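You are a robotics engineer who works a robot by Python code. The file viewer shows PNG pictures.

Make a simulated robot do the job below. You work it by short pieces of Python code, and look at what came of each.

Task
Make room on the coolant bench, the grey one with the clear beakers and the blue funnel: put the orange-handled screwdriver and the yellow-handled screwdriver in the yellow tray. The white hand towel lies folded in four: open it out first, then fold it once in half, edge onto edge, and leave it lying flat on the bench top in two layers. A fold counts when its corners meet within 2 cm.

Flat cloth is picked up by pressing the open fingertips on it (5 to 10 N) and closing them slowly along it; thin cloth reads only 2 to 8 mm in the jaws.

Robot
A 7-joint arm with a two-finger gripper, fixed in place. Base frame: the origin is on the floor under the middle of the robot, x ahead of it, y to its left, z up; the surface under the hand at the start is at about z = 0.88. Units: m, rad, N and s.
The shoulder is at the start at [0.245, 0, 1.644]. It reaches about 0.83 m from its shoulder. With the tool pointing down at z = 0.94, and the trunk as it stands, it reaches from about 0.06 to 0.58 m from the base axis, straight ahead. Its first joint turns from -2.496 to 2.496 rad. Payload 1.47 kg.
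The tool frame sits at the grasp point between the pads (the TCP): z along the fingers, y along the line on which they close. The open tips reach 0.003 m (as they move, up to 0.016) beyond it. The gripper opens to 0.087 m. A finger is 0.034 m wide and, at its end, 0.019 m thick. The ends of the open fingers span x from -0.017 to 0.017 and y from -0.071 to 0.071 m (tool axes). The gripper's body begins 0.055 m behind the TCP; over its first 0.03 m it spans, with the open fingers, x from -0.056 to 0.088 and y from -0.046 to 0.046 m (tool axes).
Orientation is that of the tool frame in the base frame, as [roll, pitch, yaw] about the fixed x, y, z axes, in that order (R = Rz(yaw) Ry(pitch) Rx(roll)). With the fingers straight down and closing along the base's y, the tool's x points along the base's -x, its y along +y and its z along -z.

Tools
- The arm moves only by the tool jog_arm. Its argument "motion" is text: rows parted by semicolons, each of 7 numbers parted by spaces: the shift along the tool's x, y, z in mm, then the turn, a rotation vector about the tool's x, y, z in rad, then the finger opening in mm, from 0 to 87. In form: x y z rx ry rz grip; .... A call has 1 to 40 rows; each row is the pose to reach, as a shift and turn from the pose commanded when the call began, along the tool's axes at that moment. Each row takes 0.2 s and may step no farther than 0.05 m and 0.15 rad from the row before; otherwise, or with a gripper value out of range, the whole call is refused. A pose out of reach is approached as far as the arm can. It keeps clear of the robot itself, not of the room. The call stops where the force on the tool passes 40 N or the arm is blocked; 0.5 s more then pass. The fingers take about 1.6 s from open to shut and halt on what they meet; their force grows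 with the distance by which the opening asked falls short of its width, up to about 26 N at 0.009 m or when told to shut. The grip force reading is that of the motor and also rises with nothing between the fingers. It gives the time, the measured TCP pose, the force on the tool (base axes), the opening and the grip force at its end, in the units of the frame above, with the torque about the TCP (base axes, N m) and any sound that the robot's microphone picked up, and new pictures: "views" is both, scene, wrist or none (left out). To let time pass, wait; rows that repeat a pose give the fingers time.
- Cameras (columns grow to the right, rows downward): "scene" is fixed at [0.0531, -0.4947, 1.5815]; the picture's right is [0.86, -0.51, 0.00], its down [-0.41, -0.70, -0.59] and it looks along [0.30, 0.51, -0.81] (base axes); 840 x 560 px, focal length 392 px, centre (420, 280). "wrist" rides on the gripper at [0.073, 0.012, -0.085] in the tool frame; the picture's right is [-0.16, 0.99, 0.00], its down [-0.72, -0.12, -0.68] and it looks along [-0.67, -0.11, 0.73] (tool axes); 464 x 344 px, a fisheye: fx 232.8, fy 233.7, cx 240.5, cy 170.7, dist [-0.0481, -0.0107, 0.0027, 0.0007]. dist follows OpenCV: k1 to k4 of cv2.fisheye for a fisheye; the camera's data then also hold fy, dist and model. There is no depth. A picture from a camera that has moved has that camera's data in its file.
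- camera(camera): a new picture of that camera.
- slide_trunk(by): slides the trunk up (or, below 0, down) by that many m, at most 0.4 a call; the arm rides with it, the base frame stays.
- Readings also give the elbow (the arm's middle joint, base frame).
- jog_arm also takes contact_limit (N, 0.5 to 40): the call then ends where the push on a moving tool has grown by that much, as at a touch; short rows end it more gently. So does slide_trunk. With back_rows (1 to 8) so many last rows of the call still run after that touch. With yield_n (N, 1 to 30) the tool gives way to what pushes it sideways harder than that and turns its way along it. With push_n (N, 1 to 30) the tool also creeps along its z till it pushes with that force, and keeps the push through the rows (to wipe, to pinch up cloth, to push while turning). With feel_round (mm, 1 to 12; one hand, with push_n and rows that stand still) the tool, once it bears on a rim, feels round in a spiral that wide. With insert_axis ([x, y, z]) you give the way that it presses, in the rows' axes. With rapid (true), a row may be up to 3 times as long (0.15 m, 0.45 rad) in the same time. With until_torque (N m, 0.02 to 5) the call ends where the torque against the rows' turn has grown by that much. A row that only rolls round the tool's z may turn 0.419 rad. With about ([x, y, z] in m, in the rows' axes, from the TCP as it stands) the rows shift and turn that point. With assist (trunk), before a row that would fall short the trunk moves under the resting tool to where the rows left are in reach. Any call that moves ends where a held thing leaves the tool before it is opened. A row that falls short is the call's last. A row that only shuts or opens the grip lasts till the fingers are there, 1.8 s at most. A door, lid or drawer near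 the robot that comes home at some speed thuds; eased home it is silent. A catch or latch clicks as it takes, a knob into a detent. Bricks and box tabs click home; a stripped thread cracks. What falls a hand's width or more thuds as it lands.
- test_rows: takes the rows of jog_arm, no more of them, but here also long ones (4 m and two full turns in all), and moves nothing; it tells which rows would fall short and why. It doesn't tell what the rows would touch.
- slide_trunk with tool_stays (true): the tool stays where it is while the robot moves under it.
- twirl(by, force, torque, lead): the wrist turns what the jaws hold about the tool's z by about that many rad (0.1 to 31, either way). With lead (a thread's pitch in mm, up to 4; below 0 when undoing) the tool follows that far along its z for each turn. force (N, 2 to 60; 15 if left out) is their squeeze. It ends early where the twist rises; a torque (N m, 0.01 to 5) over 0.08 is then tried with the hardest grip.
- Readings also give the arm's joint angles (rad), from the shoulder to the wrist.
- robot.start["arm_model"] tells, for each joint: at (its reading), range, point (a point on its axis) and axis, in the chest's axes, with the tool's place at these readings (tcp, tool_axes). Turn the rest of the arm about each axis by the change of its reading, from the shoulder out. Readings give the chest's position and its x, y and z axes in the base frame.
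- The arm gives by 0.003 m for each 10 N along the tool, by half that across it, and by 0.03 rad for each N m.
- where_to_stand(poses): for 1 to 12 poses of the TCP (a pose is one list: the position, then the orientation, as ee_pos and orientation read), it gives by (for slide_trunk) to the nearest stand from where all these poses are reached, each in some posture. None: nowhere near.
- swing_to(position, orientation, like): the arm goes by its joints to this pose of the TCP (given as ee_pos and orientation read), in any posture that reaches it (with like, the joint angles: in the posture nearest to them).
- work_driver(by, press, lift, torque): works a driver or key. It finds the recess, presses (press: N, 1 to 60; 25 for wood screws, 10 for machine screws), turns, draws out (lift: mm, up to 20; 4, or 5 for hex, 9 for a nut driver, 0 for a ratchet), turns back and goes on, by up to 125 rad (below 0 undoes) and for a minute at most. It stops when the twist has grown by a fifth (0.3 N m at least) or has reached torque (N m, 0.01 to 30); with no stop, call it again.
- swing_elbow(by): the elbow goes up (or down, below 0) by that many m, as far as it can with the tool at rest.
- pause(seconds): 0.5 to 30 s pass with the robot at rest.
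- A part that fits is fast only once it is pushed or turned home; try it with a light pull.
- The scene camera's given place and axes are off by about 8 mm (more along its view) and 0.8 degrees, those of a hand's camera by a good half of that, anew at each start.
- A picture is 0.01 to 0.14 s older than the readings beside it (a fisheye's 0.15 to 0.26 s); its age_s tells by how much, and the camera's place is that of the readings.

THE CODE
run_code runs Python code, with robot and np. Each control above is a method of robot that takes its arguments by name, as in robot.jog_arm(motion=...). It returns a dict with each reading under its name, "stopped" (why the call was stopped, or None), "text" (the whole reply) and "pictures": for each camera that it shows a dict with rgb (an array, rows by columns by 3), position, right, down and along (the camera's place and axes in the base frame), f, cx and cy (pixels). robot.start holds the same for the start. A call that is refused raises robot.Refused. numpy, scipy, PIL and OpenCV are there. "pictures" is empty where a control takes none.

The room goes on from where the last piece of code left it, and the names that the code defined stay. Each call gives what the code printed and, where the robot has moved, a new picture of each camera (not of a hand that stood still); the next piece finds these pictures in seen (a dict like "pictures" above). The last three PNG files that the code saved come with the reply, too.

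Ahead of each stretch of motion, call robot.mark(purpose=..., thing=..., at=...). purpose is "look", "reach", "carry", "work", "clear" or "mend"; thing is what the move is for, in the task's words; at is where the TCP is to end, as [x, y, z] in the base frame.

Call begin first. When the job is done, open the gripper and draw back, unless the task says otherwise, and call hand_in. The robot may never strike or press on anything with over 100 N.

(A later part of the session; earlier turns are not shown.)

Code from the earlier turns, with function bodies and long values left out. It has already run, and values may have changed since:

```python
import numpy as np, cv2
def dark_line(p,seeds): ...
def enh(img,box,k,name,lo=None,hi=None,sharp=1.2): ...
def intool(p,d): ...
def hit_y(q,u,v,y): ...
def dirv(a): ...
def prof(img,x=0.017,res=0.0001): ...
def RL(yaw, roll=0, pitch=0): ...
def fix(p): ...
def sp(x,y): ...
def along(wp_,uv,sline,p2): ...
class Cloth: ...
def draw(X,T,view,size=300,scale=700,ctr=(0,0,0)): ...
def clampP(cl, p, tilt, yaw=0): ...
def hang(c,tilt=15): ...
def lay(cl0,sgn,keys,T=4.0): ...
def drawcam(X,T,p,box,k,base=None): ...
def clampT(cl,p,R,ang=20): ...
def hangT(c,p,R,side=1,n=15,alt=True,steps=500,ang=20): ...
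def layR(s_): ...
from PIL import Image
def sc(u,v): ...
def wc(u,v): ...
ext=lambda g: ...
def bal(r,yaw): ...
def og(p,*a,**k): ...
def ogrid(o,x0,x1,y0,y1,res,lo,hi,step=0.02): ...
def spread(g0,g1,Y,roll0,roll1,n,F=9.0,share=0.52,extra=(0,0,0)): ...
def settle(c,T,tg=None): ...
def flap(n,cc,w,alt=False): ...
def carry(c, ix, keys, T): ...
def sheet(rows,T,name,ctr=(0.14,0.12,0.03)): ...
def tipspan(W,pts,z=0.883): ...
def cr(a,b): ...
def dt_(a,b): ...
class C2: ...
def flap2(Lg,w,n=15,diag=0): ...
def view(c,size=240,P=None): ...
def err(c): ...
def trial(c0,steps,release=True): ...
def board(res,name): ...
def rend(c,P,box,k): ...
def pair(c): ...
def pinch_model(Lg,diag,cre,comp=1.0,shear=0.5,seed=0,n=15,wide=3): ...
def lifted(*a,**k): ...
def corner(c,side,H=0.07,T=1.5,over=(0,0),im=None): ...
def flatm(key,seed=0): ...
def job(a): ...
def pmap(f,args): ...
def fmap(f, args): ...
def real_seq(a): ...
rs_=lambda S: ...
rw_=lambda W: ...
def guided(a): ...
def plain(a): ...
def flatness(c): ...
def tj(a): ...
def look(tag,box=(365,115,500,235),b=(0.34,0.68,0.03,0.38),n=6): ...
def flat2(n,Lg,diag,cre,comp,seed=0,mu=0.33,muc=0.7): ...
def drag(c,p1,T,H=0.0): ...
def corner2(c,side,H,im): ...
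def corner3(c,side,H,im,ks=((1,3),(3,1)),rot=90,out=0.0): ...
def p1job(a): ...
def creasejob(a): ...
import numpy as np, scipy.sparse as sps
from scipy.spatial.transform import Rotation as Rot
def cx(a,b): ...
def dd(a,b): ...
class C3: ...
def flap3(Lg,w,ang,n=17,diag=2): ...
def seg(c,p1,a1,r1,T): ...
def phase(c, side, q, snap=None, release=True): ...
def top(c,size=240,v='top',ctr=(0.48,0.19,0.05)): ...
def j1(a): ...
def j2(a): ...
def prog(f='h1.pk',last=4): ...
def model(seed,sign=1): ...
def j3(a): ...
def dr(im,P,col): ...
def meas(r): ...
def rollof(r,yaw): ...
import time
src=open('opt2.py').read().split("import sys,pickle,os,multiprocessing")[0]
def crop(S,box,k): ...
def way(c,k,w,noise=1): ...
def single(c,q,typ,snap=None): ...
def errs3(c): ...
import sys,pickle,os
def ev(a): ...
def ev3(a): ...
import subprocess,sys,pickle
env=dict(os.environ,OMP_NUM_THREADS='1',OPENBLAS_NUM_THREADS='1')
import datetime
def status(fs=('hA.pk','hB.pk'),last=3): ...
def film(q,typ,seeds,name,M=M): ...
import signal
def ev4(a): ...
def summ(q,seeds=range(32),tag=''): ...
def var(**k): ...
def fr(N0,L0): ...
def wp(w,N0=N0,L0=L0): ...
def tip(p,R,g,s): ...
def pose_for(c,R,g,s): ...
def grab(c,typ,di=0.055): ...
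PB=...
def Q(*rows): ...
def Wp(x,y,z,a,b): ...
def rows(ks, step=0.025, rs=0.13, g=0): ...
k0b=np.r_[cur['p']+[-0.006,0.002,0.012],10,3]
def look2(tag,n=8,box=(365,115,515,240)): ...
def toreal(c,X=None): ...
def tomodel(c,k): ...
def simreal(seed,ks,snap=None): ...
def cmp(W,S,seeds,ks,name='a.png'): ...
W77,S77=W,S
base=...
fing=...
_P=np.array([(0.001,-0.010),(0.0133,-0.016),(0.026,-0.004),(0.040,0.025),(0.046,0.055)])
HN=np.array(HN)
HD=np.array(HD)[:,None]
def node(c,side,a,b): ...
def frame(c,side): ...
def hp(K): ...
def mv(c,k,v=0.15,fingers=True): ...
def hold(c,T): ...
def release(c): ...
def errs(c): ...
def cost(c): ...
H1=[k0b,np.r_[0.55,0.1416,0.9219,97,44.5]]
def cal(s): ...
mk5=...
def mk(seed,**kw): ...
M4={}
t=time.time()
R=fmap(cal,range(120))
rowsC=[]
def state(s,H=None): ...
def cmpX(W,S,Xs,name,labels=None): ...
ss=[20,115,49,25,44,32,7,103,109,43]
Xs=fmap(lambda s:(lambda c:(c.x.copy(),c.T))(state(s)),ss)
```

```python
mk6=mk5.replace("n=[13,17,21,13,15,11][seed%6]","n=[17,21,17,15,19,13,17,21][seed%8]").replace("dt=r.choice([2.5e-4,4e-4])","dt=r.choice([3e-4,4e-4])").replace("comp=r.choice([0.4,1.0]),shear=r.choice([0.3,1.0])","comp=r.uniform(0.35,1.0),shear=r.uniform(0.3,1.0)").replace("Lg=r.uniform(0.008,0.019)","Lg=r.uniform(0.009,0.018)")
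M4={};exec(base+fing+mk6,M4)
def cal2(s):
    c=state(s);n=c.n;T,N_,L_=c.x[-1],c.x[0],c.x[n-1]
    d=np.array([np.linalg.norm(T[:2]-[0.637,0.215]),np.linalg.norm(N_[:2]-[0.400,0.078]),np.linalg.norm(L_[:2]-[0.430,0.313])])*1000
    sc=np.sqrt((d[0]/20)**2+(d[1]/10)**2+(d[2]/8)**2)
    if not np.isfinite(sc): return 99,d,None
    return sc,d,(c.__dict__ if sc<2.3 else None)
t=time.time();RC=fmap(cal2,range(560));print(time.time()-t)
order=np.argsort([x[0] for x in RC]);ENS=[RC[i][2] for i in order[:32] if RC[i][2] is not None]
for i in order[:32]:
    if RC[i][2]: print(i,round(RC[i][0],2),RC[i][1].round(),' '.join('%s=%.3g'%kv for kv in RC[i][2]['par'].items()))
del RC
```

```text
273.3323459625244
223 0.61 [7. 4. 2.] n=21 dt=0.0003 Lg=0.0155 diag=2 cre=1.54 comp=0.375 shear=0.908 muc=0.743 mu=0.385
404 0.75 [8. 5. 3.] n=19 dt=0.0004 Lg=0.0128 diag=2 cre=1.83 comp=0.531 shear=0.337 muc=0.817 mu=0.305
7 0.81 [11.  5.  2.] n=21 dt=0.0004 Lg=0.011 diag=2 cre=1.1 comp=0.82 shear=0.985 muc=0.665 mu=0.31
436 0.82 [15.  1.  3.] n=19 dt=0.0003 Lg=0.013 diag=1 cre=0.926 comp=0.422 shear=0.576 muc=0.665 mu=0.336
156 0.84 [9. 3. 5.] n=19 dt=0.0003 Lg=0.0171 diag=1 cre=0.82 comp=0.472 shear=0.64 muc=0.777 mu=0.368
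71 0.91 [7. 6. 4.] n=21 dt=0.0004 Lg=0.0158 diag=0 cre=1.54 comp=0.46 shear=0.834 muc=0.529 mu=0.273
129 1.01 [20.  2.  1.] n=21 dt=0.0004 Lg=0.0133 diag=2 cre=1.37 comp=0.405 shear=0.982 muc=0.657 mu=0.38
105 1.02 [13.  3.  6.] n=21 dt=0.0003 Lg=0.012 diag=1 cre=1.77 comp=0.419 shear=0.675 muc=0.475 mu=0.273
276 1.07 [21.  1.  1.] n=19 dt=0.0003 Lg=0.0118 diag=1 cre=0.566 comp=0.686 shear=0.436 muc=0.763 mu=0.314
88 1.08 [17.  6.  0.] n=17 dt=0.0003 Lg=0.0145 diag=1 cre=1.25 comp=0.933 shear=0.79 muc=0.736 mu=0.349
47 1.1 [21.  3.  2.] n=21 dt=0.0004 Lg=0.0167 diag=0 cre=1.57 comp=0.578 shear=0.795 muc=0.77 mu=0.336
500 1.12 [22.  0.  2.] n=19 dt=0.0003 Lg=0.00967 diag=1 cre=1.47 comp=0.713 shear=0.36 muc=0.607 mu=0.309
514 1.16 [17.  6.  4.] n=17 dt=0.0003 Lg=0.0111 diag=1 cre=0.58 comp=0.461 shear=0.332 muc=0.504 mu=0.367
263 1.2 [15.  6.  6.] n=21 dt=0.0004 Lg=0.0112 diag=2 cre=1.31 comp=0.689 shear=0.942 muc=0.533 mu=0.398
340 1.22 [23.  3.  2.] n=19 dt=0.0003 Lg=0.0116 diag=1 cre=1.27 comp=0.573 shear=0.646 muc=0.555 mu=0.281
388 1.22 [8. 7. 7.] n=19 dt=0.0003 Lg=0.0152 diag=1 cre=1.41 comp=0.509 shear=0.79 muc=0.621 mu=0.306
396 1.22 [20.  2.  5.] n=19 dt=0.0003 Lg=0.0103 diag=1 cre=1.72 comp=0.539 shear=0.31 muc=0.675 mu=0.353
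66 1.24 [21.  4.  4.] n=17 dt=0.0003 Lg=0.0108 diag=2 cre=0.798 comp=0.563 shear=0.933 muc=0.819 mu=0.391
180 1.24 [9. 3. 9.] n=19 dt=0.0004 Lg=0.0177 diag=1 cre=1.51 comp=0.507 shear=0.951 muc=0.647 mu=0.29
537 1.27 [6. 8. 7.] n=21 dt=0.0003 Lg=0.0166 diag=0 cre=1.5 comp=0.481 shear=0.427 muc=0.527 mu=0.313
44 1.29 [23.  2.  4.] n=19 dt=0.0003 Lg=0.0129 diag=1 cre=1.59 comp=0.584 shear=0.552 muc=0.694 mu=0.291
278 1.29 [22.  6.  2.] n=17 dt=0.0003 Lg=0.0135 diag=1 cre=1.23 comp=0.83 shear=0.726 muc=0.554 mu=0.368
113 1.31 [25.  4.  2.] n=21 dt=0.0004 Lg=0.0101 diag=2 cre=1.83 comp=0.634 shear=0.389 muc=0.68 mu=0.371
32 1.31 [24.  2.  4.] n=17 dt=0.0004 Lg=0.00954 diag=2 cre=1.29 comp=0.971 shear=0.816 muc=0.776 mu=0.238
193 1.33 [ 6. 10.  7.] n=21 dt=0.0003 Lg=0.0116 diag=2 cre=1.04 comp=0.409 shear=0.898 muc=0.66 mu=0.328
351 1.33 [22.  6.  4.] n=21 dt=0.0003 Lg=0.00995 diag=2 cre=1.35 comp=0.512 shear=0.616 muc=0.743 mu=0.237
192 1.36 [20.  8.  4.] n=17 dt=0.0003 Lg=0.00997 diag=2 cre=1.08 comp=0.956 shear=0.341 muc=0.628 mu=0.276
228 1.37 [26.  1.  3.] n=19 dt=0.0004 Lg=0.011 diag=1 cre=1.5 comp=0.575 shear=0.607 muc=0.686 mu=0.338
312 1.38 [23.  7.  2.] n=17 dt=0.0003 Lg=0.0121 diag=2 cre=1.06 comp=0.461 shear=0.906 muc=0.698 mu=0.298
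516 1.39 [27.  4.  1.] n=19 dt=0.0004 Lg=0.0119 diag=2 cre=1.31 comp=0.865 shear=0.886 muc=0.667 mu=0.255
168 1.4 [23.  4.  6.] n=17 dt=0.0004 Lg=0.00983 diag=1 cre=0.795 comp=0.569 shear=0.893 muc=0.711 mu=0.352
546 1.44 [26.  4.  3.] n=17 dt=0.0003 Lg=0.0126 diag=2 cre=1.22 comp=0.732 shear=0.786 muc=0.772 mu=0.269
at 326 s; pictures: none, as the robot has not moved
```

```python
gen='''
import copy,pickle
def hp(K):
    R=(Rot.from_rotvec(np.radians(np.c_[-K[:,5],K[:,4],0*K[:,4]]))*Rot.from_euler('z',np.radians(K[:,3:4]-90))).as_matrix();return K[:,:3]-[0,0,0.882],R
def mv(c,k,v=0.17):
    k=np.array(k,float);T=0.08+max(np.linalg.norm(k[:3]-c.k0[:3])/v,0.28*np.radians(np.linalg.norm(k[3:]-c.k0[3:])))
    n=int(T/c.dt);f=np.arange(0,n+1)/n;f=f*f*(3-2*f)*0.5+0.5*f
    p,R=hp(c.k0+np.outer(f,k-c.k0));X=p[:,None]+np.einsum('kij,nj->kni',R,c.loc)
    for j in range(1,n+1):
        c.hand=(p[j],R[j],p[j-1],R[j-1]);c.step(X[j])
    c.k0=k;c.hand=(p[-1],R[-1],p[-1],R[-1])
def load(d):
    c=C3.__new__(C3);c.__dict__=dict(d);c.X=d['X'].copy();c.V=d['V'].copy();c.ang=d['ang'].copy()
    if len(c.k0)==5: a=np.radians(c.k0[3]+90);c.k0=np.r_[c.k0[:4],c.k0[4]*np.cos(a),c.k0[4]*np.sin(a)]
    return c
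# hand points in the model's local axes (x lip side, y camera side negative)
HP=np.array([(sx*u,sy*0.017,w) for u,w in _P for sx in (-1,1) for sy in (-1,1)]+[(sx*0.046,y,w) for sx in (-1,1) for y in (-0.056,0.056) for w in (0.055,0.085)]+[(x,-0.09,0.07) for x in (-0.03,0.01)])
def legal(k):
    k=np.array(k,float);k[3]=np.clip(k[3],-30,180);k[4]=min(k[4],10);k[5]=min(k[5],20);l=np.hypot(k[4],k[5])
    if l>50: k[4:]*=50/l
    p,R=hp(k[None]);P=p[0]+HP@R[0].T
    a=(P[:,0]-0.446)*0.40+(P[:,1]-0.056)*0.917;b=(P[:,0]-0.446)*-0.912+(P[:,1]-0.056)*0.409
    fl=np.where((a<0.01)&(b<0.01),0.048,0.008);fl[20:]=np.maximum(fl[20:],0.025)
    k[2]+=max((fl-P[:,2]).max(),0);return k
def goto(c,w,nz=0):
    o,ex,ey=frame(c,0);w=np.array(w,float);w[:3]+=nz
    k=legal(np.r_[o+ex*w[0]/1000+ey*w[1]/1000,0.882+w[2]/1000,w[3:]]);mv(c,k);return k
def play(d,q,snap=None,seed=0,rel=True):
    c=load(d);W=np.array(q,float).reshape(-1,6);nz=np.random.RandomState(seed).randn(len(W),3)*[3,3,1.5];nz[-1]*=0.4
    for w,z in zip(W,nz):
        goto(c,w,z);snap and snap(c)
    if rel: release(c);snap and snap(c)
    return c
'''
M6={};exec(base+fing+mk6+gen,M6)
pickle.dump(ENS,open('ens.pk','wb'))
def evq(a):
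    q,i=a;c=M6['play'](ENS[i%len(ENS)],q,seed=i);return M6['errs'](c),M6['cost'](c)
def summ6(q,ids=range(16),tag=''):
    R=fmap(evq,[(q,i) for i in ids]);E=np.array([r[0] for r in R]);T=E[:,2:4];ok=np.hypot(*T.T)<48
    print(tag,'cost %.0f'%np.mean([r[1] for r in R]),'flip',ok.sum(),'/',len(R),'in20',(np.hypot(*T.T)<20).sum(),'Tmean',T[ok].mean(0).round(0) if ok.any() else '','sd',T[ok].std(0).round(0) if ok.any() else '','lipopen',(np.hypot(E[:,0],E[:,1])<25).sum(),'mid',np.median(np.hypot(E[:,4],E[:,5])).round(0));return R
def film6(q,ids,name):
    def one(i):
        ims=[];c=M6['play'](ENS[i],q,lambda c:ims.append(draw(c.x,c.T,'top',size=230,scale=700,ctr=(0.51,0.20,0))),seed=i);return np.hstack(ims),M6['errs'](c).round()
    R=fmap(one,list(ids));Image.fromarray(np.vstack([r[0] for r in R])).save(name);print([r[1] for r in R])
Ca=[(66,148,45,106,-44,-10),(-2,140,30,165,-10,-37),(-9,87,32,175,-3,-35),(8,42,29,175,-2,-28)]
Cb=[(175,55,85,30,-45,-10),(100,125,90,80,-42,-20),(20,140,45,150,-25,-35),(-9,87,32,175,-3,-35),(8,42,29,175,-2,-28)]
Cc=[(150,70,110,80,-45,-10),(80,135,80,110,-40,-25),(0,140,40,165,-10,-37),(-9,87,32,175,-3,-35),(8,42,29,175,-2,-28)]
t=time.time()
for tg,q in (('a',Ca),('b',Cb),('c',Cc)): summ6(q,tag=tg)
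print(time.time()-t)
film6(Ca,range(4),'a.png');film6(Cb,range(4),'b.png');film6(Cc,range(4),'c.png')
```

```text
a cost 131 flip 3 / 16 in20 0 Tmean [-35.   9.] sd [ 9. 13.] lipopen 0 mid 30.0
b cost 78 flip 6 / 16 in20 1 Tmean [-13.  15.] sd [29.  9.] lipopen 3 mid 15.0
c cost 119 flip 1 / 16 in20 0 Tmean [ 0. 30.] sd [0. 0.] lipopen 1 mid 30.0
70.32937526702881
[array([ 16., 115., -48.,   4., -19.,   8.]), array([ -3.,  60., -31.,  27.,  -2.,  -6.]), array([ 40., 135., 181.,  66.,   7.,  29.]), array([ 69., 137., 186., 106.,   4.,   7.])]
[array([ 14., -37., -67.,  53., -11., -20.]), array([-4., 75., -9.,  3., -4., -1.]), array([ -4.,  80.,  36.,  23.,  -3., -14.]), array([ 24., -33., -50.,  46.,  -0., -16.])]
[array([ 15.,  -1., -75.,  64., -11., -24.]), array([-29.,  31., 124.,  21., -20.,   9.]), array([ 18., 126., 141.,  27., -28.,  15.]), array([  8., 124., 125., 106., -22.,  -3.])]
at 326 s; pictures: a.png, b.png, c.png
```

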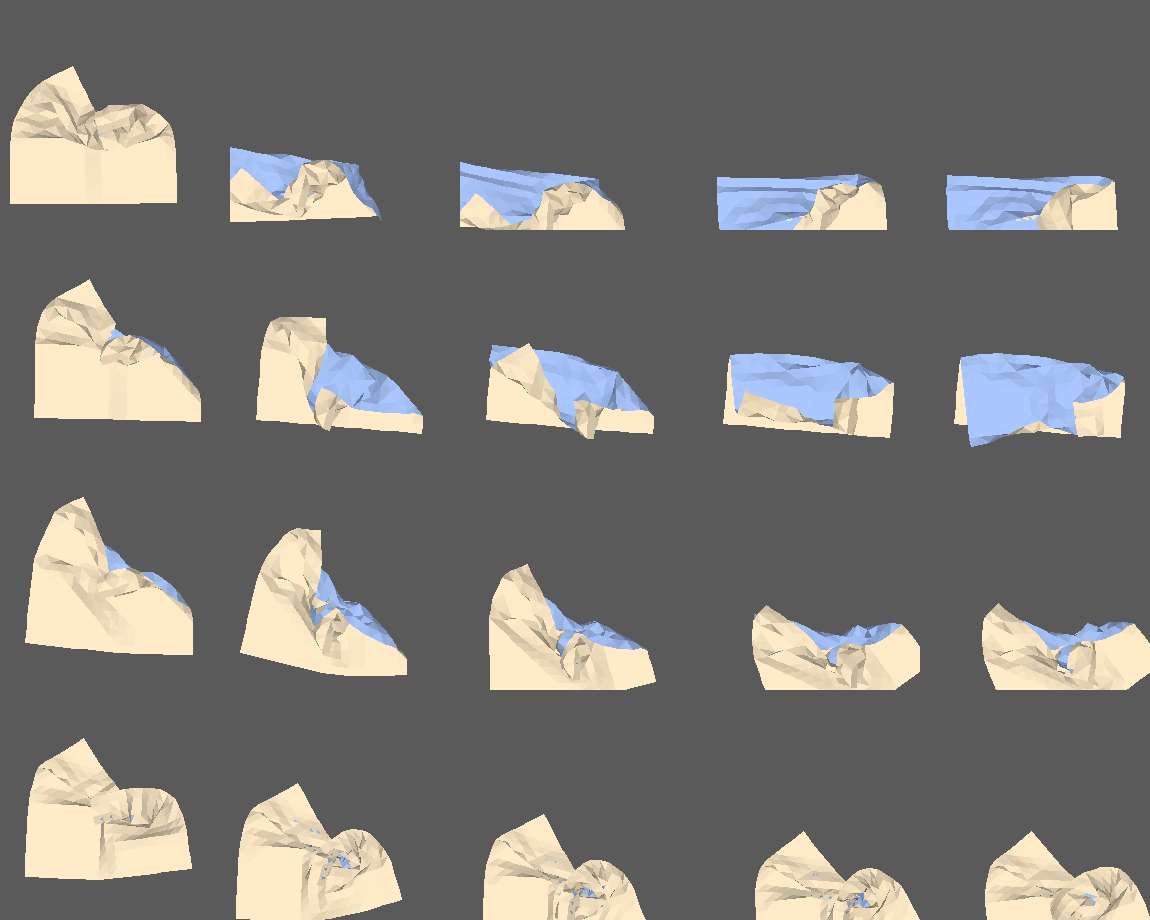

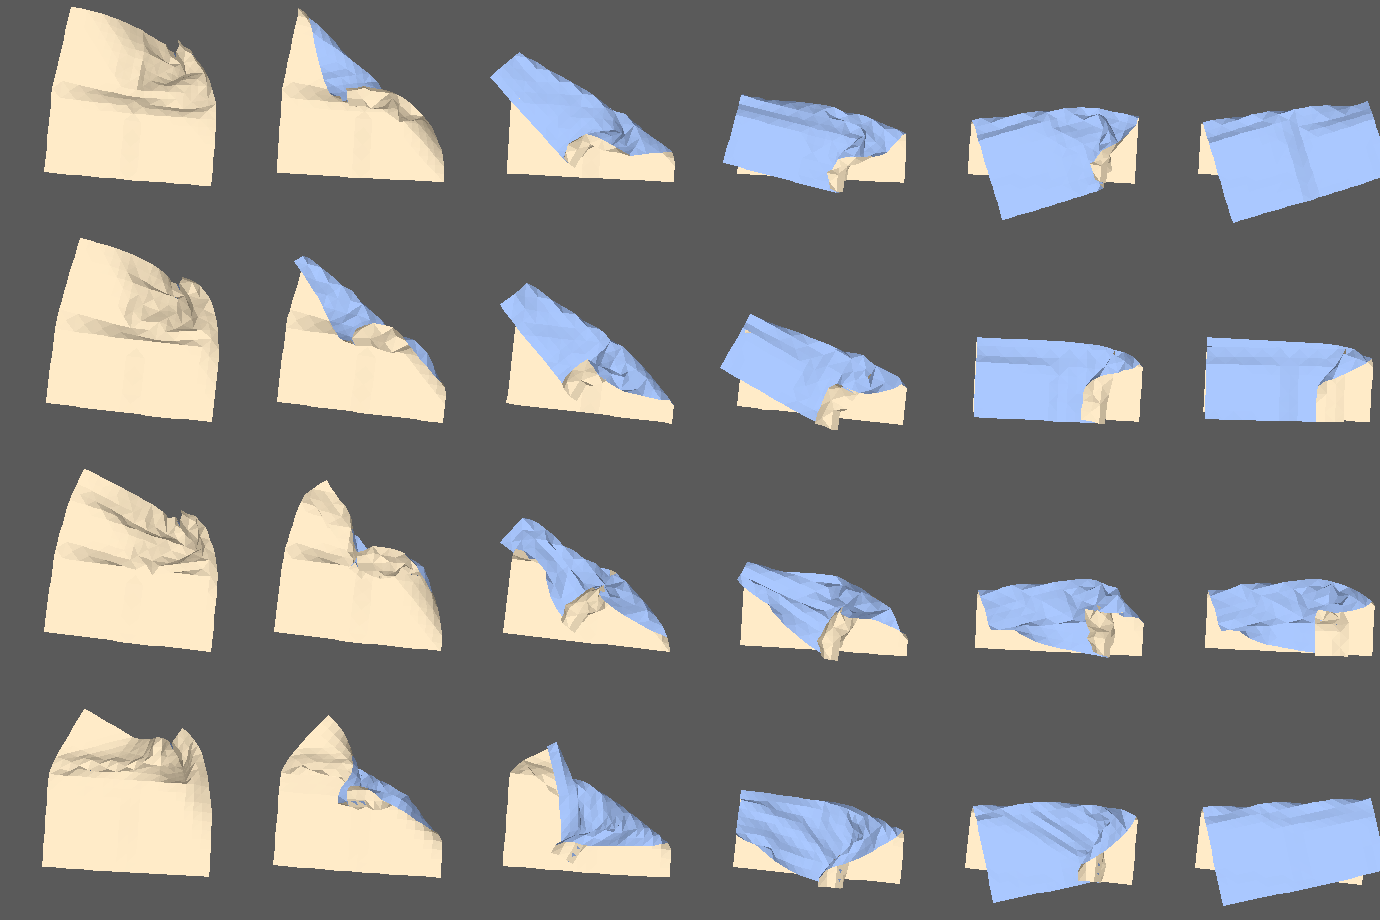

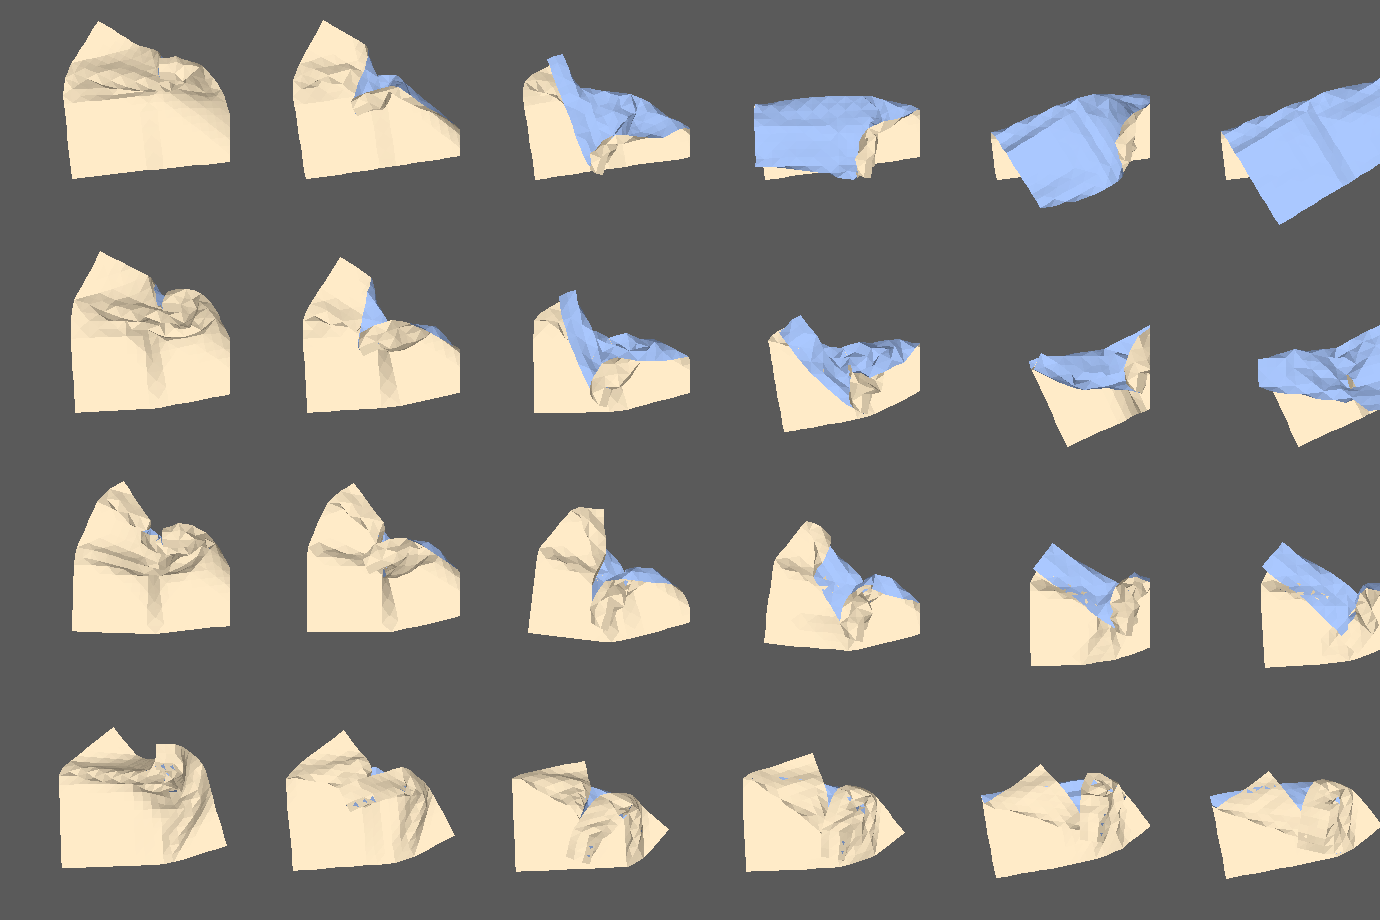

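```python
def drift(i):
    c=M6['load'](ENS[i]);x0=c.x.copy();M6['hold'](c,0.4);x1=c.x.copy();M6['hold'](c,0.4)
    return np.round([np.abs(x1-x0).max()*1000,np.abs(c.x-x1).max()*1000,np.abs(c.V).max()*1000]),np.round(c.x[-1]*1000)
for i,x in enumerate(fmap(drift,range(16))): print(i,x)
def side6(q,ids,name):
    def one(i):
        ims=[]
        def sn(c): ims.append(drawcam(c.x+[0,0,0.883],c.T[:,::-1],S77,(370,115,510,225),2))
        c=M6['play'](ENS[i],q,sn,seed=i);return np.hstack(ims)
    Image.fromarray(np.vstack(fmap(one,list(ids)))).save(name)
side6(Cb,range(4),'a.png')
```

```text
0 (array([5., 0., 1.]), array([632., 221.,   0.]))
1 (array([5., 0., 3.]), array([630., 220.,   0.]))
2 (array([5., 0., 3.]), array([643., 224.,  -0.]))
3 (array([13.,  1.,  4.]), array([634., 229.,   0.]))
4 (array([1., 0., 2.]), array([630., 220.,   0.]))
5 (array([8., 0., 2.]), array([642., 220.,   0.]))
6 (array([10.,  0.,  2.]), array([649., 231.,   0.]))
7 (array([ 8.,  1., 12.]), array([640., 226.,   3.]))
8 (array([7., 0., 1.]), array([649., 232.,   0.]))
9 (array([5., 0., 1.]), array([649., 227.,   0.]))
10 (array([2., 0., 2.]), array([640., 235.,   0.]))
11 (array([7., 1., 4.]), array([650., 233.,   0.]))
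12 (array([5., 0., 2.]), array([646., 229.,  -0.]))
13 (array([3., 0., 6.]), array([649., 225.,   0.]))
14 (array([1., 0., 2.]), array([649., 234.,   0.]))
15 (array([7., 1., 6.]), array([631., 210.,   0.]))
at 326 s; pictures: a.png
```

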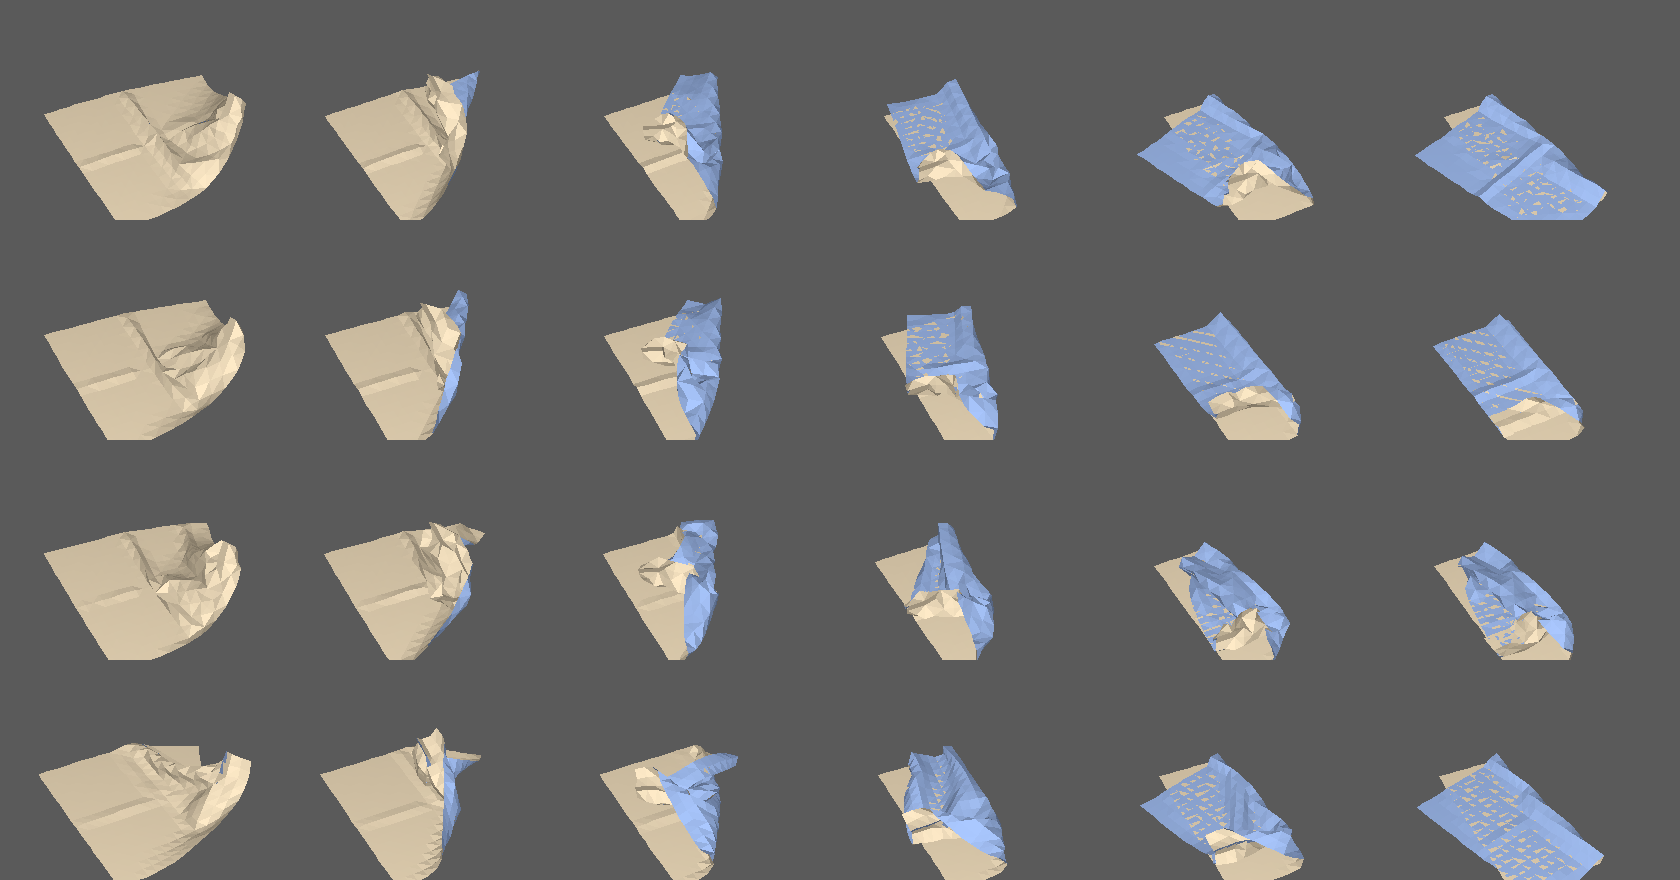

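```python
main6='''
import sys,pickle,os,multiprocessing as mp
def ev(a):
    q,i=a
    try:
        c=play(ENS[i%len(ENS)],q,seed=i);v=cost(c);return v if np.isfinite(v) else 250.
    except Exception as e: return 250.
if __name__=='__main__':
    cfg=pickle.load(open(sys.argv[1],'rb'));ENS=pickle.load(open(cfg['ens'],'rb'));m=np.array(cfg['m'],float).ravel();sd=np.array(cfg['sd'],float).ravel();rs=np.random.RandomState(cfg.get('seed',0));hist=[]
    C=np.diag(sd**2);P=mp.Pool(2);ns=cfg['ns']
    for g in range(cfg['gens']):
        Z=rs.multivariate_normal(np.zeros(len(m)),C,12);Qs=np.vstack([m+Z,m-Z]);ids=[ns*g+k for k in range(ns)]
        F=np.array(P.map(ev,[(q,s) for q in Qs for s in ids],2)).reshape(len(Qs),-1).mean(1)
        o=np.argsort(F)[:8];w=np.log(8.5)-np.log(np.arange(1,9));w/=w.sum();D=Qs[o]-m
        C=0.92*C+0.08*(D.T*w)@D;m=m+0.85*w@D
        W=m.reshape(-1,6);l=np.hypot(W[:,4],W[:,5]);W[:,4:]*=np.minimum(1,52/l)[:,None];W[:,3]=np.clip(W[:,3],-30,185);W[:,2]=np.maximum(W[:,2],22)
        hist.append((m.copy(),np.sqrt(np.diag(C)),F.mean(),F.min(),Qs,F));pickle.dump(hist,open(sys.argv[2]+'.t','wb'));os.replace(sys.argv[2]+'.t',sys.argv[2])
'''
open('m6.py','w').write(base+fing+mk6+gen+main6)
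def status6(f='hC.pk'):
    if os.path.exists(f):
        h=pickle.load(open(f,'rb')); print(f,len(h),[round(x[2]) for x in h],[round(x[3]) for x in h]); print(np.c_[h[-1][0].reshape(-1,6),h[-1][1].reshape(-1,6)].round(0))
    print(open('oB.log').read()[-500:],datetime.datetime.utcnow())
def start6(m,sd,gens,ns,ens='ens.pk',seed=0):
    global PB
    if os.path.exists('hC.pk'): os.rename('hC.pk','hC_%d.pk'%int(time.time()))
    pickle.dump(dict(m=m,sd=sd,gens=gens,ns=ns,ens=ens,seed=seed),open('cfgC.pk','wb'))
    PB=subprocess.Popen([sys.executable,'m6.py','cfgC.pk','hC.pk'],stdout=open('oB.log','w'),stderr=subprocess.STDOUT,env=env,start_new_session=True)
Cb2=[(185,50,75,15,-42,-8),(105,125,85,65,-42,-20),(20,140,45,135,-28,-35),(-5,90,32,165,-8,-35),(8,48,29,170,-2,-28)]
sd=np.tile([14,14,14,18,12,12],(5,1)).astype(float);sd[4]=[4,6,3,12,10,10]
start6(Cb2,sd,40,3)
time.sleep(280);status6()
```

```text
hC.pk 2 [69, 71] [39, 46]
[[183.  51.  63.  17. -45. -17.  13.  14.  14.  17.  12.  12.]
 [108. 128.  90.  65. -42. -18.  14.  14.  14.  19.  12.  12.]
 [ 23. 128.  43. 133. -25. -39.  14.  14.  14.  18.  12.  12.]
 [ -4.  93.  31. 185. -15. -30.  14.  14.  13.  19.  12.  12.]
 [  8.  50.  28. 164.  -3. -33.   4.   6.   3.  13.  10.  10.]]
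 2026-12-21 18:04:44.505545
at 326 s; pictures: none, as the robot has not moved
```

```python
time.sleep(295)
```

```text
at 326 s; pictures: none, as the robot has not moved
```

```python
time.sleep(295)
```

```text
at 326 s; pictures: none, as the robot has not moved
```

```python
time.sleep(295)
```

```text
at 326 s; pictures: none, as the robot has not moved
```

```python
time.sleep(295)
```

```text
at 326 s; pictures: none, as the robot has not moved
```

```python
time.sleep(295);status6()
```

```text
hC.pk 16 [69, 71, 73, 75, 70, 93, 78, 82, 97, 83, 81, 67, 59, 95, 80, 88] [39, 46, 35, 44, 51, 52, 48, 64, 70, 46, 51, 45, 29, 57, 55, 43]
[[190.  61.  43.  13. -43.  -7.  12.  13.  13.  15.  15.  11.]
 [ 99. 108.  87.  68. -27. -32.  15.  14.  12.  20.  13.  12.]
 [ 14. 112.  24. 160. -21. -48.  15.  15.  13.  18.  11.  12.]
 [ -4.  78.  22. 185.   1. -23.  13.  13.  11.  18.  11.  11.]
 [  4.  63.  23. 172. -21. -42.   4.   7.   2.  12.  10.  10.]]
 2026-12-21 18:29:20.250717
at 326 s; pictures: none, as the robot has not moved
```

```python
os.killpg(PB.pid,signal.SIGKILL)
hC=pickle.load(open('hC.pk','rb'));mC=np.mean([x[0] for x in hC[-6:]],0);print(mC.reshape(-1,6).round())
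R=summ6(mC,range(32),'mC')
print([round(r[1]) for r in R])
film6(mC,range(0,6),'a.png');film6(mC,range(6,12),'b.png')
```

```text
[[196.  55.  46.  11. -44.  -6.]
 [ 94. 108.  87.  81. -32. -31.]
 [ 14. 115.  32. 151. -24. -45.]
 [ -4.  82.  24. 176.   5. -29.]
 [  5.  59.  25. 169. -15. -41.]]
mC cost 51 flip 22 / 32 in20 16 Tmean [-2.  1.] sd [17.  6.] lipopen 12 mid 8.0
[30, 13, 29, 20, 11, 62, 25, 112, 59, 95, 35, 113, 5, 36, 10, 39, 40, 126, 23, 55, 60, 14, 31, 76, 38, 121, 83, 67, 24, 59, 85, 30]
[array([  4.,  -6., -16.,   8.,  -2.,  -0.]), array([-10.,  45.,   1.,  -1.,  -2.,   0.]), array([ 8., 68., 10., -3., -0.,  2.]), array([  3.,  -7., -11.,   8.,  -1.,  -3.]), array([-1., -2., -3.,  3., -3., -0.]), array([  3.,  89., -25.,  -7., -37.,   6.])]
[array([ -8.,  -2., -14.,   4.,  -9.,  -1.]), array([ -9.,  47., 132.,  12.,   5.,  11.]), array([15., 79., 32., -7., 15.,  5.]), array([20., 96., 89., 14., -1.,  8.]), array([-30.,  13.,  -6., -10., -24.,   6.]), array([  1.,  91., 103., 104.,   4.,   0.])]
at 326 s; pictures: a.png, b.png
```

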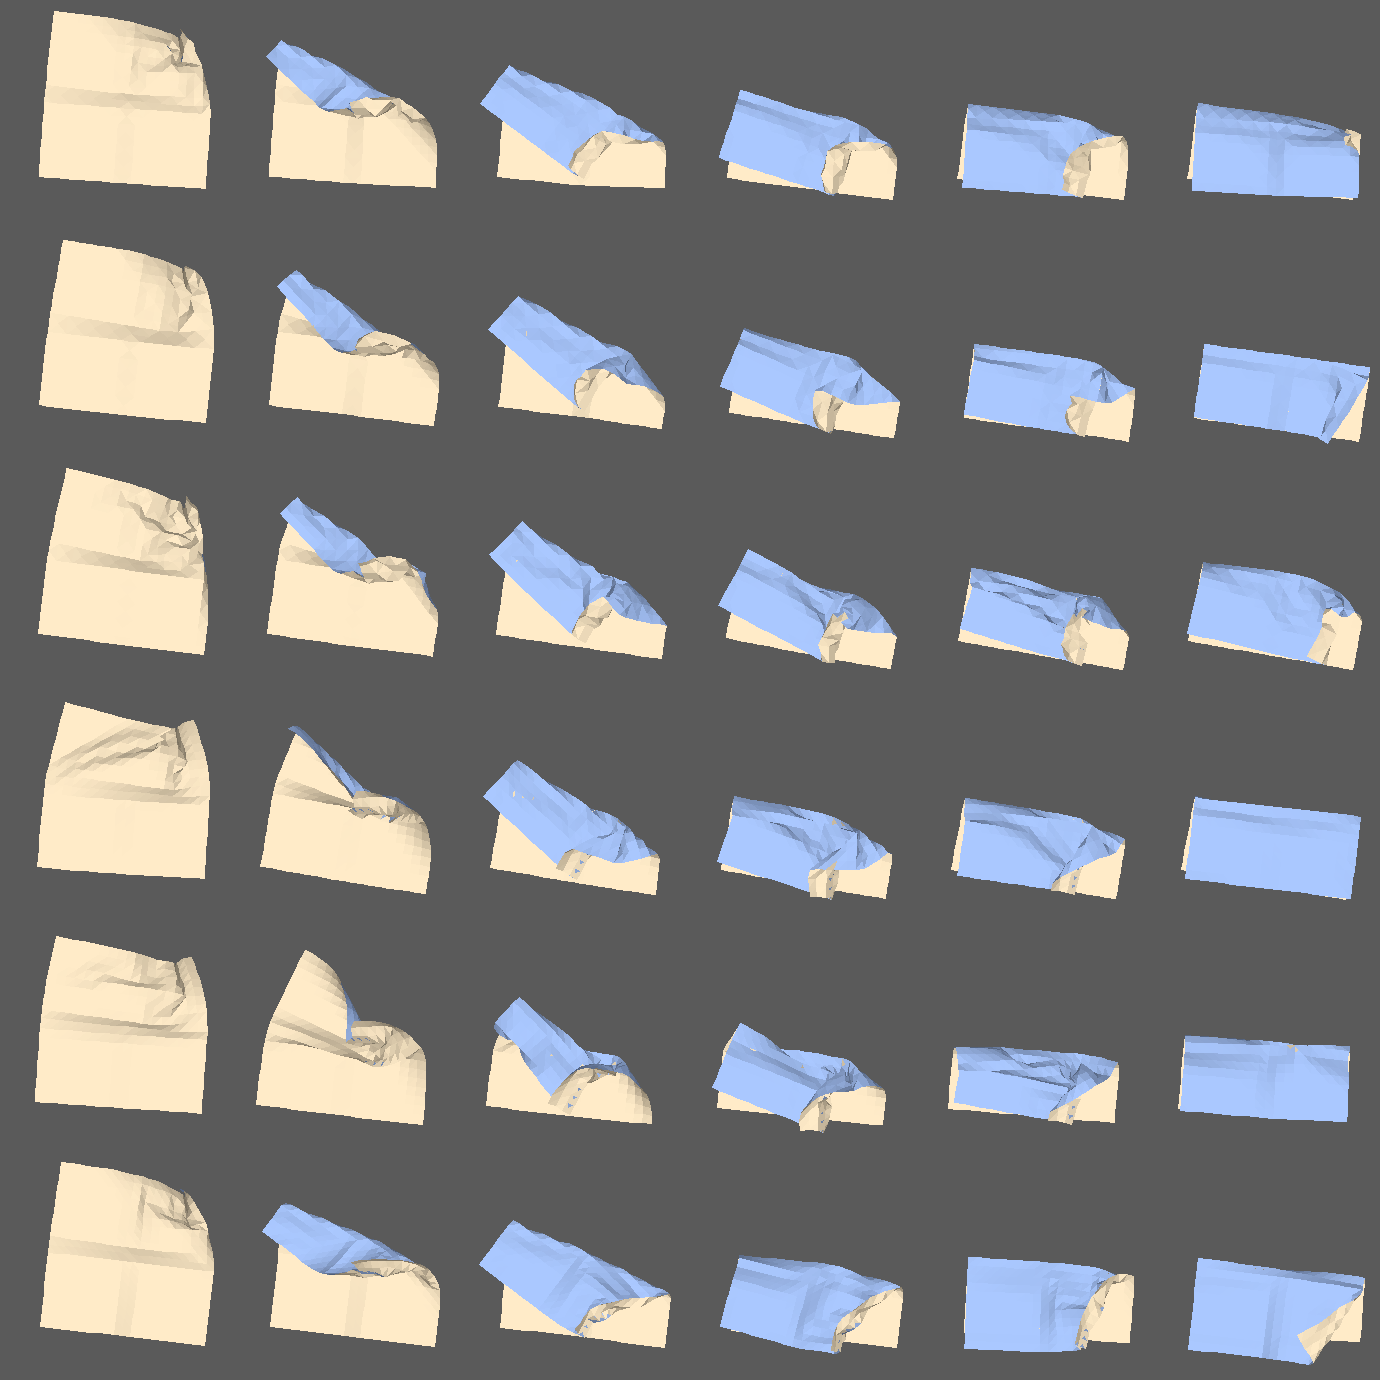

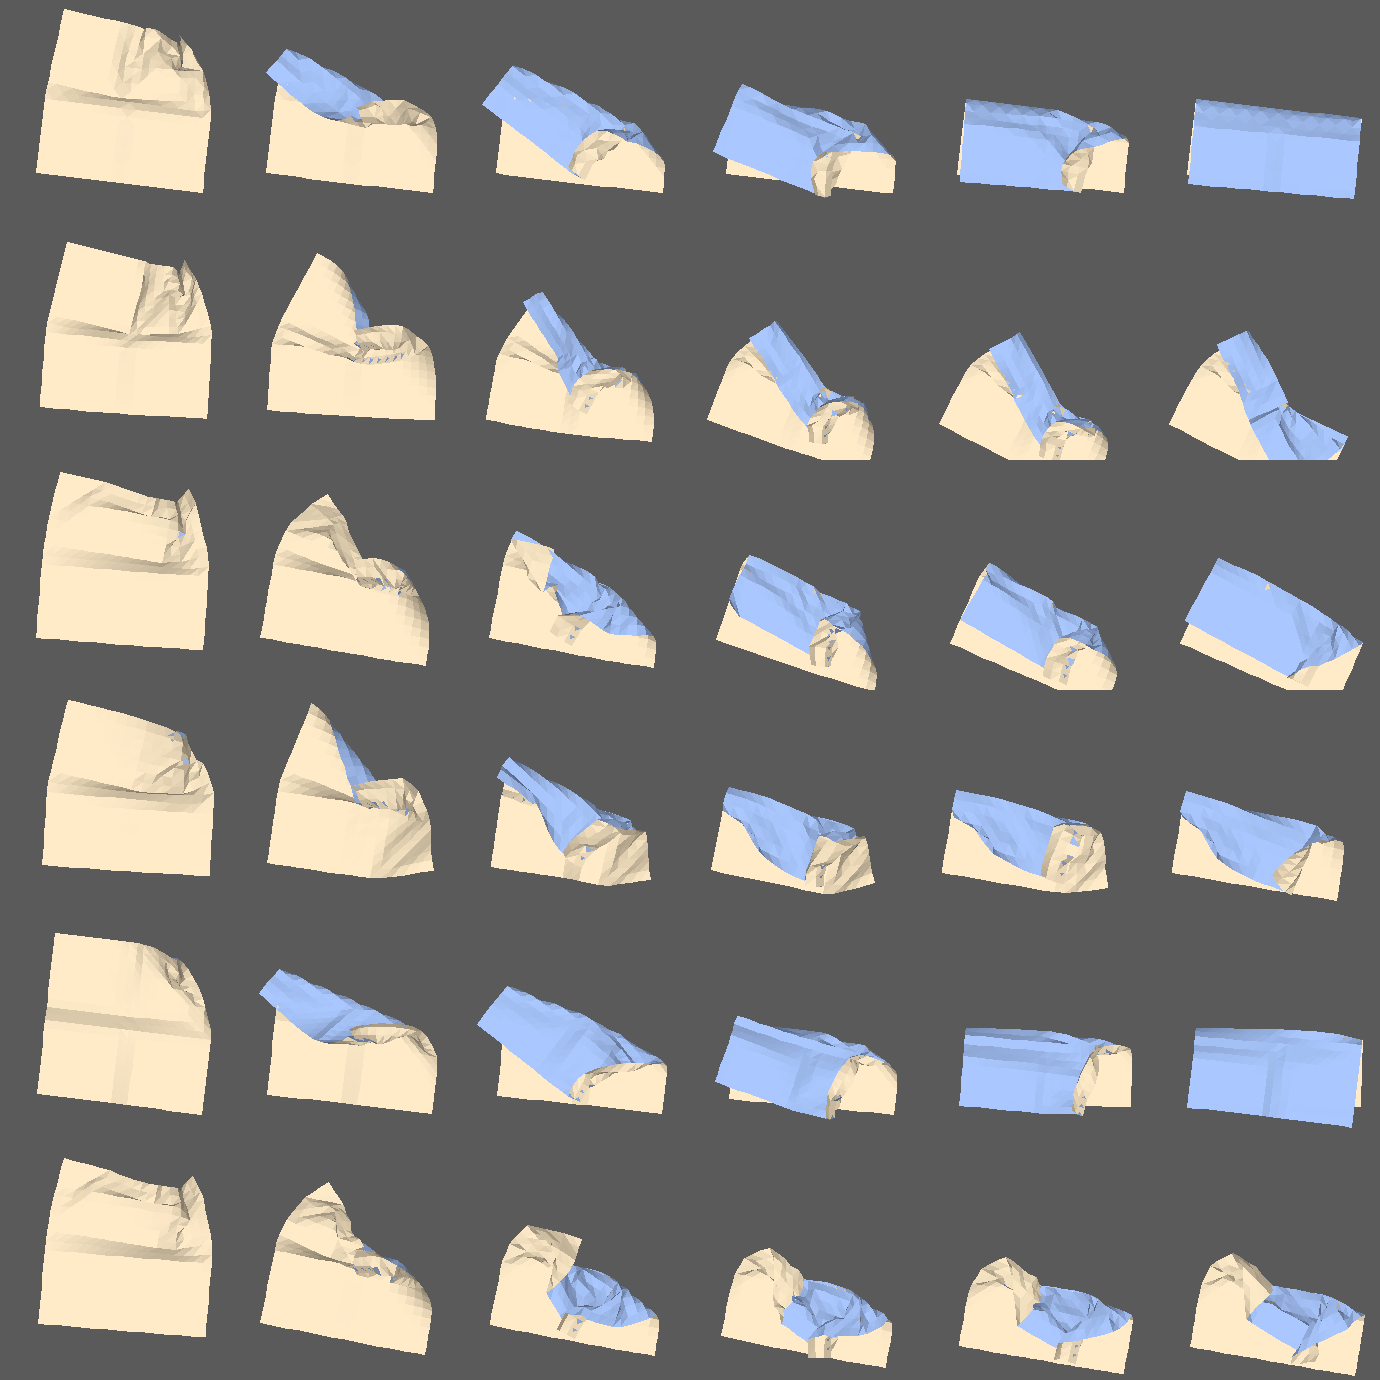

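```python
peel='''
def pcost(c):
    o,ex,ey=frame(c,0);d=c.x[:,:2]-o;Y=np.c_[d@ex,d@ey];u=c.uv
    h=c.k0[:2]-o;P1=np.array([h@ex,h@ey])+[0.0,-0.012];P0=np.array([0.226,0.053]);nn=(P0-P1)/np.linalg.norm(P0-P1);s=(u-(P0+P1)/2)@nn
    I=u-2*np.outer(np.maximum(s,0),nn);e=np.linalg.norm(Y-I,axis=1)*1000
    top=(s>0.012)&(u[:,1]>0.11);bot=s<-0.02;f=lambda v:60*np.log1p(v/60)
    return f(e[-1])*0.6+f(e[top].mean())+f(e[bot].mean())*1.5+0.15*np.linalg.norm(o-[0.40,0.078])*1000
'''
main7=main6.replace("c=play(ENS[i%len(ENS)],q,seed=i);v=cost(c)","c=play(ENS[i%len(ENS)],q,seed=i,rel=False);v=pcost(c)").replace("W[:,2]=np.maximum(W[:,2],22)","W[:,2]=np.maximum(W[:,2],22);W[-1,0]=np.clip(W[-1,0],-5,25);W[-1,1]=np.clip(W[-1,1],95,160)")
open('m6.py','w').write(base+fing+mk6+gen+peel+main7)
M6={};exec(base+fing+mk6+gen+peel,M6)
d1=[e for e in ENS if e['par']['diag']==1];d2=[e for e in ENS if e['par']['diag']!=1];print(len(d1),len(d2))
E2=[]
for j in range(16): E2+=[d1[(2*j)%len(d1)],d1[(2*j+1)%len(d1)],d2[j%len(d2)]]
pickle.dump(E2,open('ens2.pk','wb'))
def evp(a):
    q,i=a;c=M6['play'](ENS[i%len(ENS)],q,seed=i,rel=False);return M6['pcost'](c)
def sump(q,tag='',ids=range(32)):
    v=np.array(fmap(evp,[(q,i) for i in ids]));dg=np.array([ENS[i%len(ENS)]['par']['diag'] for i in ids]);print(tag,'mean %.0f d1 %.0f other %.0f'%(v.mean(),v[dg==1].mean(),v[dg!=1].mean()),v[dg==1].round().astype(int),v[dg!=1].round().astype(int));return v
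P0_=[(205,50,35,0,-35,-5),(160,75,70,35,-42,-15),(94,108,87,81,-32,-31),(14,115,32,151,-24,-45)]
P1_=[(205,50,30,0,-25,0),(190,100,50,45,-45,-15),(130,170,45,90,-35,-30),(14,140,32,151,-24,-45)]
P2_=[(205,45,35,0,-40,0),(160,45,70,10,-50,0),(80,60,85,40,-48,-10),(14,110,32,140,-24,-45)]
P3_=[(205,50,30,-10,-35,20),(175,75,85,10,-45,15),(100,115,115,60,-45,-15),(14,125,40,140,-24,-45)]
for tg,q in (('mC',mC.reshape(-1,6)[:3]),('P0',P0_),('P1',P1_),('P2',P2_),('P3',P3_)): sump(q,tg)
```

```text
15 17
mC mean 46 d1 56 other 37 [45 53 90 67 88 89 37 58 27 51 29 57 51 42 58] [19 23 28 10 16 12 32 91 12 47 37 20 96 90 30 29 40]
P0 mean 47 d1 51 other 43 [39 40 87 54 76 64 33 63 23 44 48 43 62 38 49] [ 12  22  50  13  20  13  19 123  11  34  63  53  85  74  39  30  74]
P1 mean 91 d1 98 other 85 [ 94  86 150 111  96 102  67  93  67 126  87 101  81 116  88] [ 55 120  97  16  94  40 100 109  50 114  67  79 113  90  99  97  98]
P2 mean 69 d1 70 other 67 [ 56  48 112  67  73  71  82  64  39  97  35  81  84  60  85] [ 62  25  57  38  73  39  69 129  33  94  79  74 104  79  84  53  54]
P3 mean 59 d1 74 other 45 [ 62  19 102  74  77  99  51  54 105 108  65  89  60  82  71] [ 12  44  14  13  43  11  16  85  14  42  31  55  81 127  29  92  59]
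at 326 s; pictures: none, as the robot has not moved
```

```python
sd=np.tile([12,13,13,16,10,12],(4,1)).astype(float);sd[0]=[8,8,10,12,10,12];sd[3]=[8,12,8,15,10,10]
start6(P0_,sd,45,3,ens='ens2.pk',seed=1)
time.sleep(290);status6()
```

```text
hC.pk 3 [60, 68, 63] [28, 48, 40]
[[200.  49.  33.  -0. -34.  -2.   8.   8.   9.  11.  10.  12.]
 [158.  83.  83.   6. -43.  -3.  12.  12.  13.  17.  10.  12.]
 [ 98. 114.  98.  57. -32. -41.  12.  13.  13.  18.  10.  12.]
 [ 16. 122.  30. 136. -25. -40.   8.  13.   8.  15.  10.  10.]]
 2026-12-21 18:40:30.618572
at 326 s; pictures: none, as the robot has not moved
```

```python
time.sleep(295)
```

```text
at 326 s; pictures: none, as the robot has not moved
```

```python
time.sleep(295)
```

```text
at 326 s; pictures: none, as the robot has not moved
```

```python
time.sleep(295)
```

```text
at 326 s; pictures: none, as the robot has not moved
```

```python
time.sleep(295)
```

```text
at 326 s; pictures: none, as the robot has not moved
```

```python
time.sleep(295)
```

```text
at 326 s; pictures: none, as the robot has not moved
```

```python
time.sleep(295);status6()
```

```text
hC.pk 20 [60, 68, 63, 43, 54, 46, 44, 60, 48, 51, 57, 57, 52, 64, 50, 42, 33, 42, 52, 39] [28, 48, 40, 29, 30, 19, 30, 39, 21, 34, 31, 24, 22, 28, 31, 21, 16, 24, 21, 19]
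[[193.  57.  56. -19. -13.  16.   7.   7.   9.  10.   9.  11.]
 [134. 103. 113. -28. -49.  12.  12.   9.  10.  20.  10.  12.]
 [ 84. 137. 110.  32. -32. -30.  13.  12.  12.  17.   8.  10.]
 [ -5. 122.  26. 151.  -6. -44.   8.  11.   8.  13.  10.   9.]]
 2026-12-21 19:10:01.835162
at 326 s; pictures: none, as the robot has not moved
```

```python
time.sleep(295)
```

```text
at 326 s; pictures: none, as the robot has not moved
```

```python
time.sleep(295)
```

```text
at 326 s; pictures: none, as the robot has not moved
```

```python
time.sleep(295)
```

```text
at 326 s; pictures: none, as the robot has not moved
```

```python
time.sleep(295)
```

```text
at 326 s; pictures: none, as the robot has not moved
```

```python
time.sleep(295);status6()
```

```text
hC.pk 32 [60, 68, 63, 43, 54, 46, 44, 60, 48, 51, 57, 57, 52, 64, 50, 42, 33, 42, 52, 39, 49, 38, 51, 56, 47, 58, 61, 50, 51, 56, 53, 44] [28, 48, 40, 29, 30, 19, 30, 39, 21, 34, 31, 24, 22, 28, 31, 21, 16, 24, 21, 19, 25, 20, 29, 29, 17, 24, 23, 23, 27, 32, 26, 21]
[[192.  59.  54. -18. -15.   6.   6.   8.   8.   9.   8.  10.]
 [129.  92. 107. -30. -48.   6.  10.   9.  10.  19.  10.  10.]
 [ 85. 135. 106.   2. -27. -17.  12.   9.  12.  17.   8.   9.]
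 [ -3. 118.  22. 165.   8. -48.   8.  11.   8.  11.   9.   8.]]
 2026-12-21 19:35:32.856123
at 326 s; pictures: none, as the robot has not moved
```

```python
os.killpg(PB.pid,signal.SIGKILL)
hC=pickle.load(open('hC.pk','rb'));mP=np.mean([x[0] for x in hC[-8:]],0).reshape(-1,6);mP2=np.mean([x[0] for x in hC[14:22]],0).reshape(-1,6);print(mP.round(),mP2.round())
sump(mP,'late');sump(mP2,'mid')
full=np.vstack([mP,[(-4,82,24,176,5,-29),(5,59,25,169,-10,-35)]])
R=summ6(full,range(32),'full');print([round(r[1]) for r in R])
film6(full,[2,3,7,8,9,11],'a.png');film6(full,[0,1,5,17,19,20],'b.png')
```

```text
[[191.  58.  53. -20. -18.  12.]
 [132.  93. 106. -29. -49.   9.]
 [ 84. 136. 102.   4. -27. -22.]
 [ -3. 118.  24. 159.   1. -48.]] [[194.  55.  56. -16. -12.   8.]
 [141. 101. 105. -15. -50.   8.]
 [ 82. 130. 106.  36. -29. -35.]
 [ -4. 125.  31. 151.  -8. -46.]]
late mean 31 d1 41 other 22 [134  27  64  52  43  35  15  19  37  34  12  19  55  16  54] [15 13 15 14 12 11 12 17 12 18 44 14 55 28 52 20 27]
mid mean 24 d1 30 other 19 [42 17 21 25 60 36 25 23 16 34 11 44 30 37 26] [10 12 14 12  9 11 33 60 12 16 29 11 17 21 21 15 19]
full cost 66 flip 22 / 32 in20 11 Tmean [  8. -13.] sd [16. 10.] lipopen 0 mid 28.0
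[34, 26, 51, 109, 70, 58, 49, 88, 102, 89, 63, 55, 44, 56, 57, 85, 48, 34, 47, 59, 51, 82, 43, 102, 61, 84, 67, 42, 85, 77, 81, 106]
[array([-25., 105.,   2., -15., -27.,  20.]), array([ 27., 126.,  55., -37., -25.,  -7.]), array([-29.,  79.,  68.,  33., -24.,   8.]), array([ -5., 140.,  76., -17., -34.,  27.]), array([-16., 109.,  69.,  27., -27.,   6.]), array([-31.,  26.,  35.,   4., -26.,   6.])]
[array([-26.,  11., -10.,  -6., -22.,   4.]), array([-25.,  12.,  -4.,  -6., -19.,   4.]), array([-54.,  33.,  -2., -24., -42.,  18.]), array([  1.,  94.,  -1.,  -7., -15.,   7.]), array([-53.,  26., -13., -19., -44.,  14.]), array([ -3., 133.,  12., -10., -21.,  12.])]
at 326 s; pictures: a.png, b.png
```

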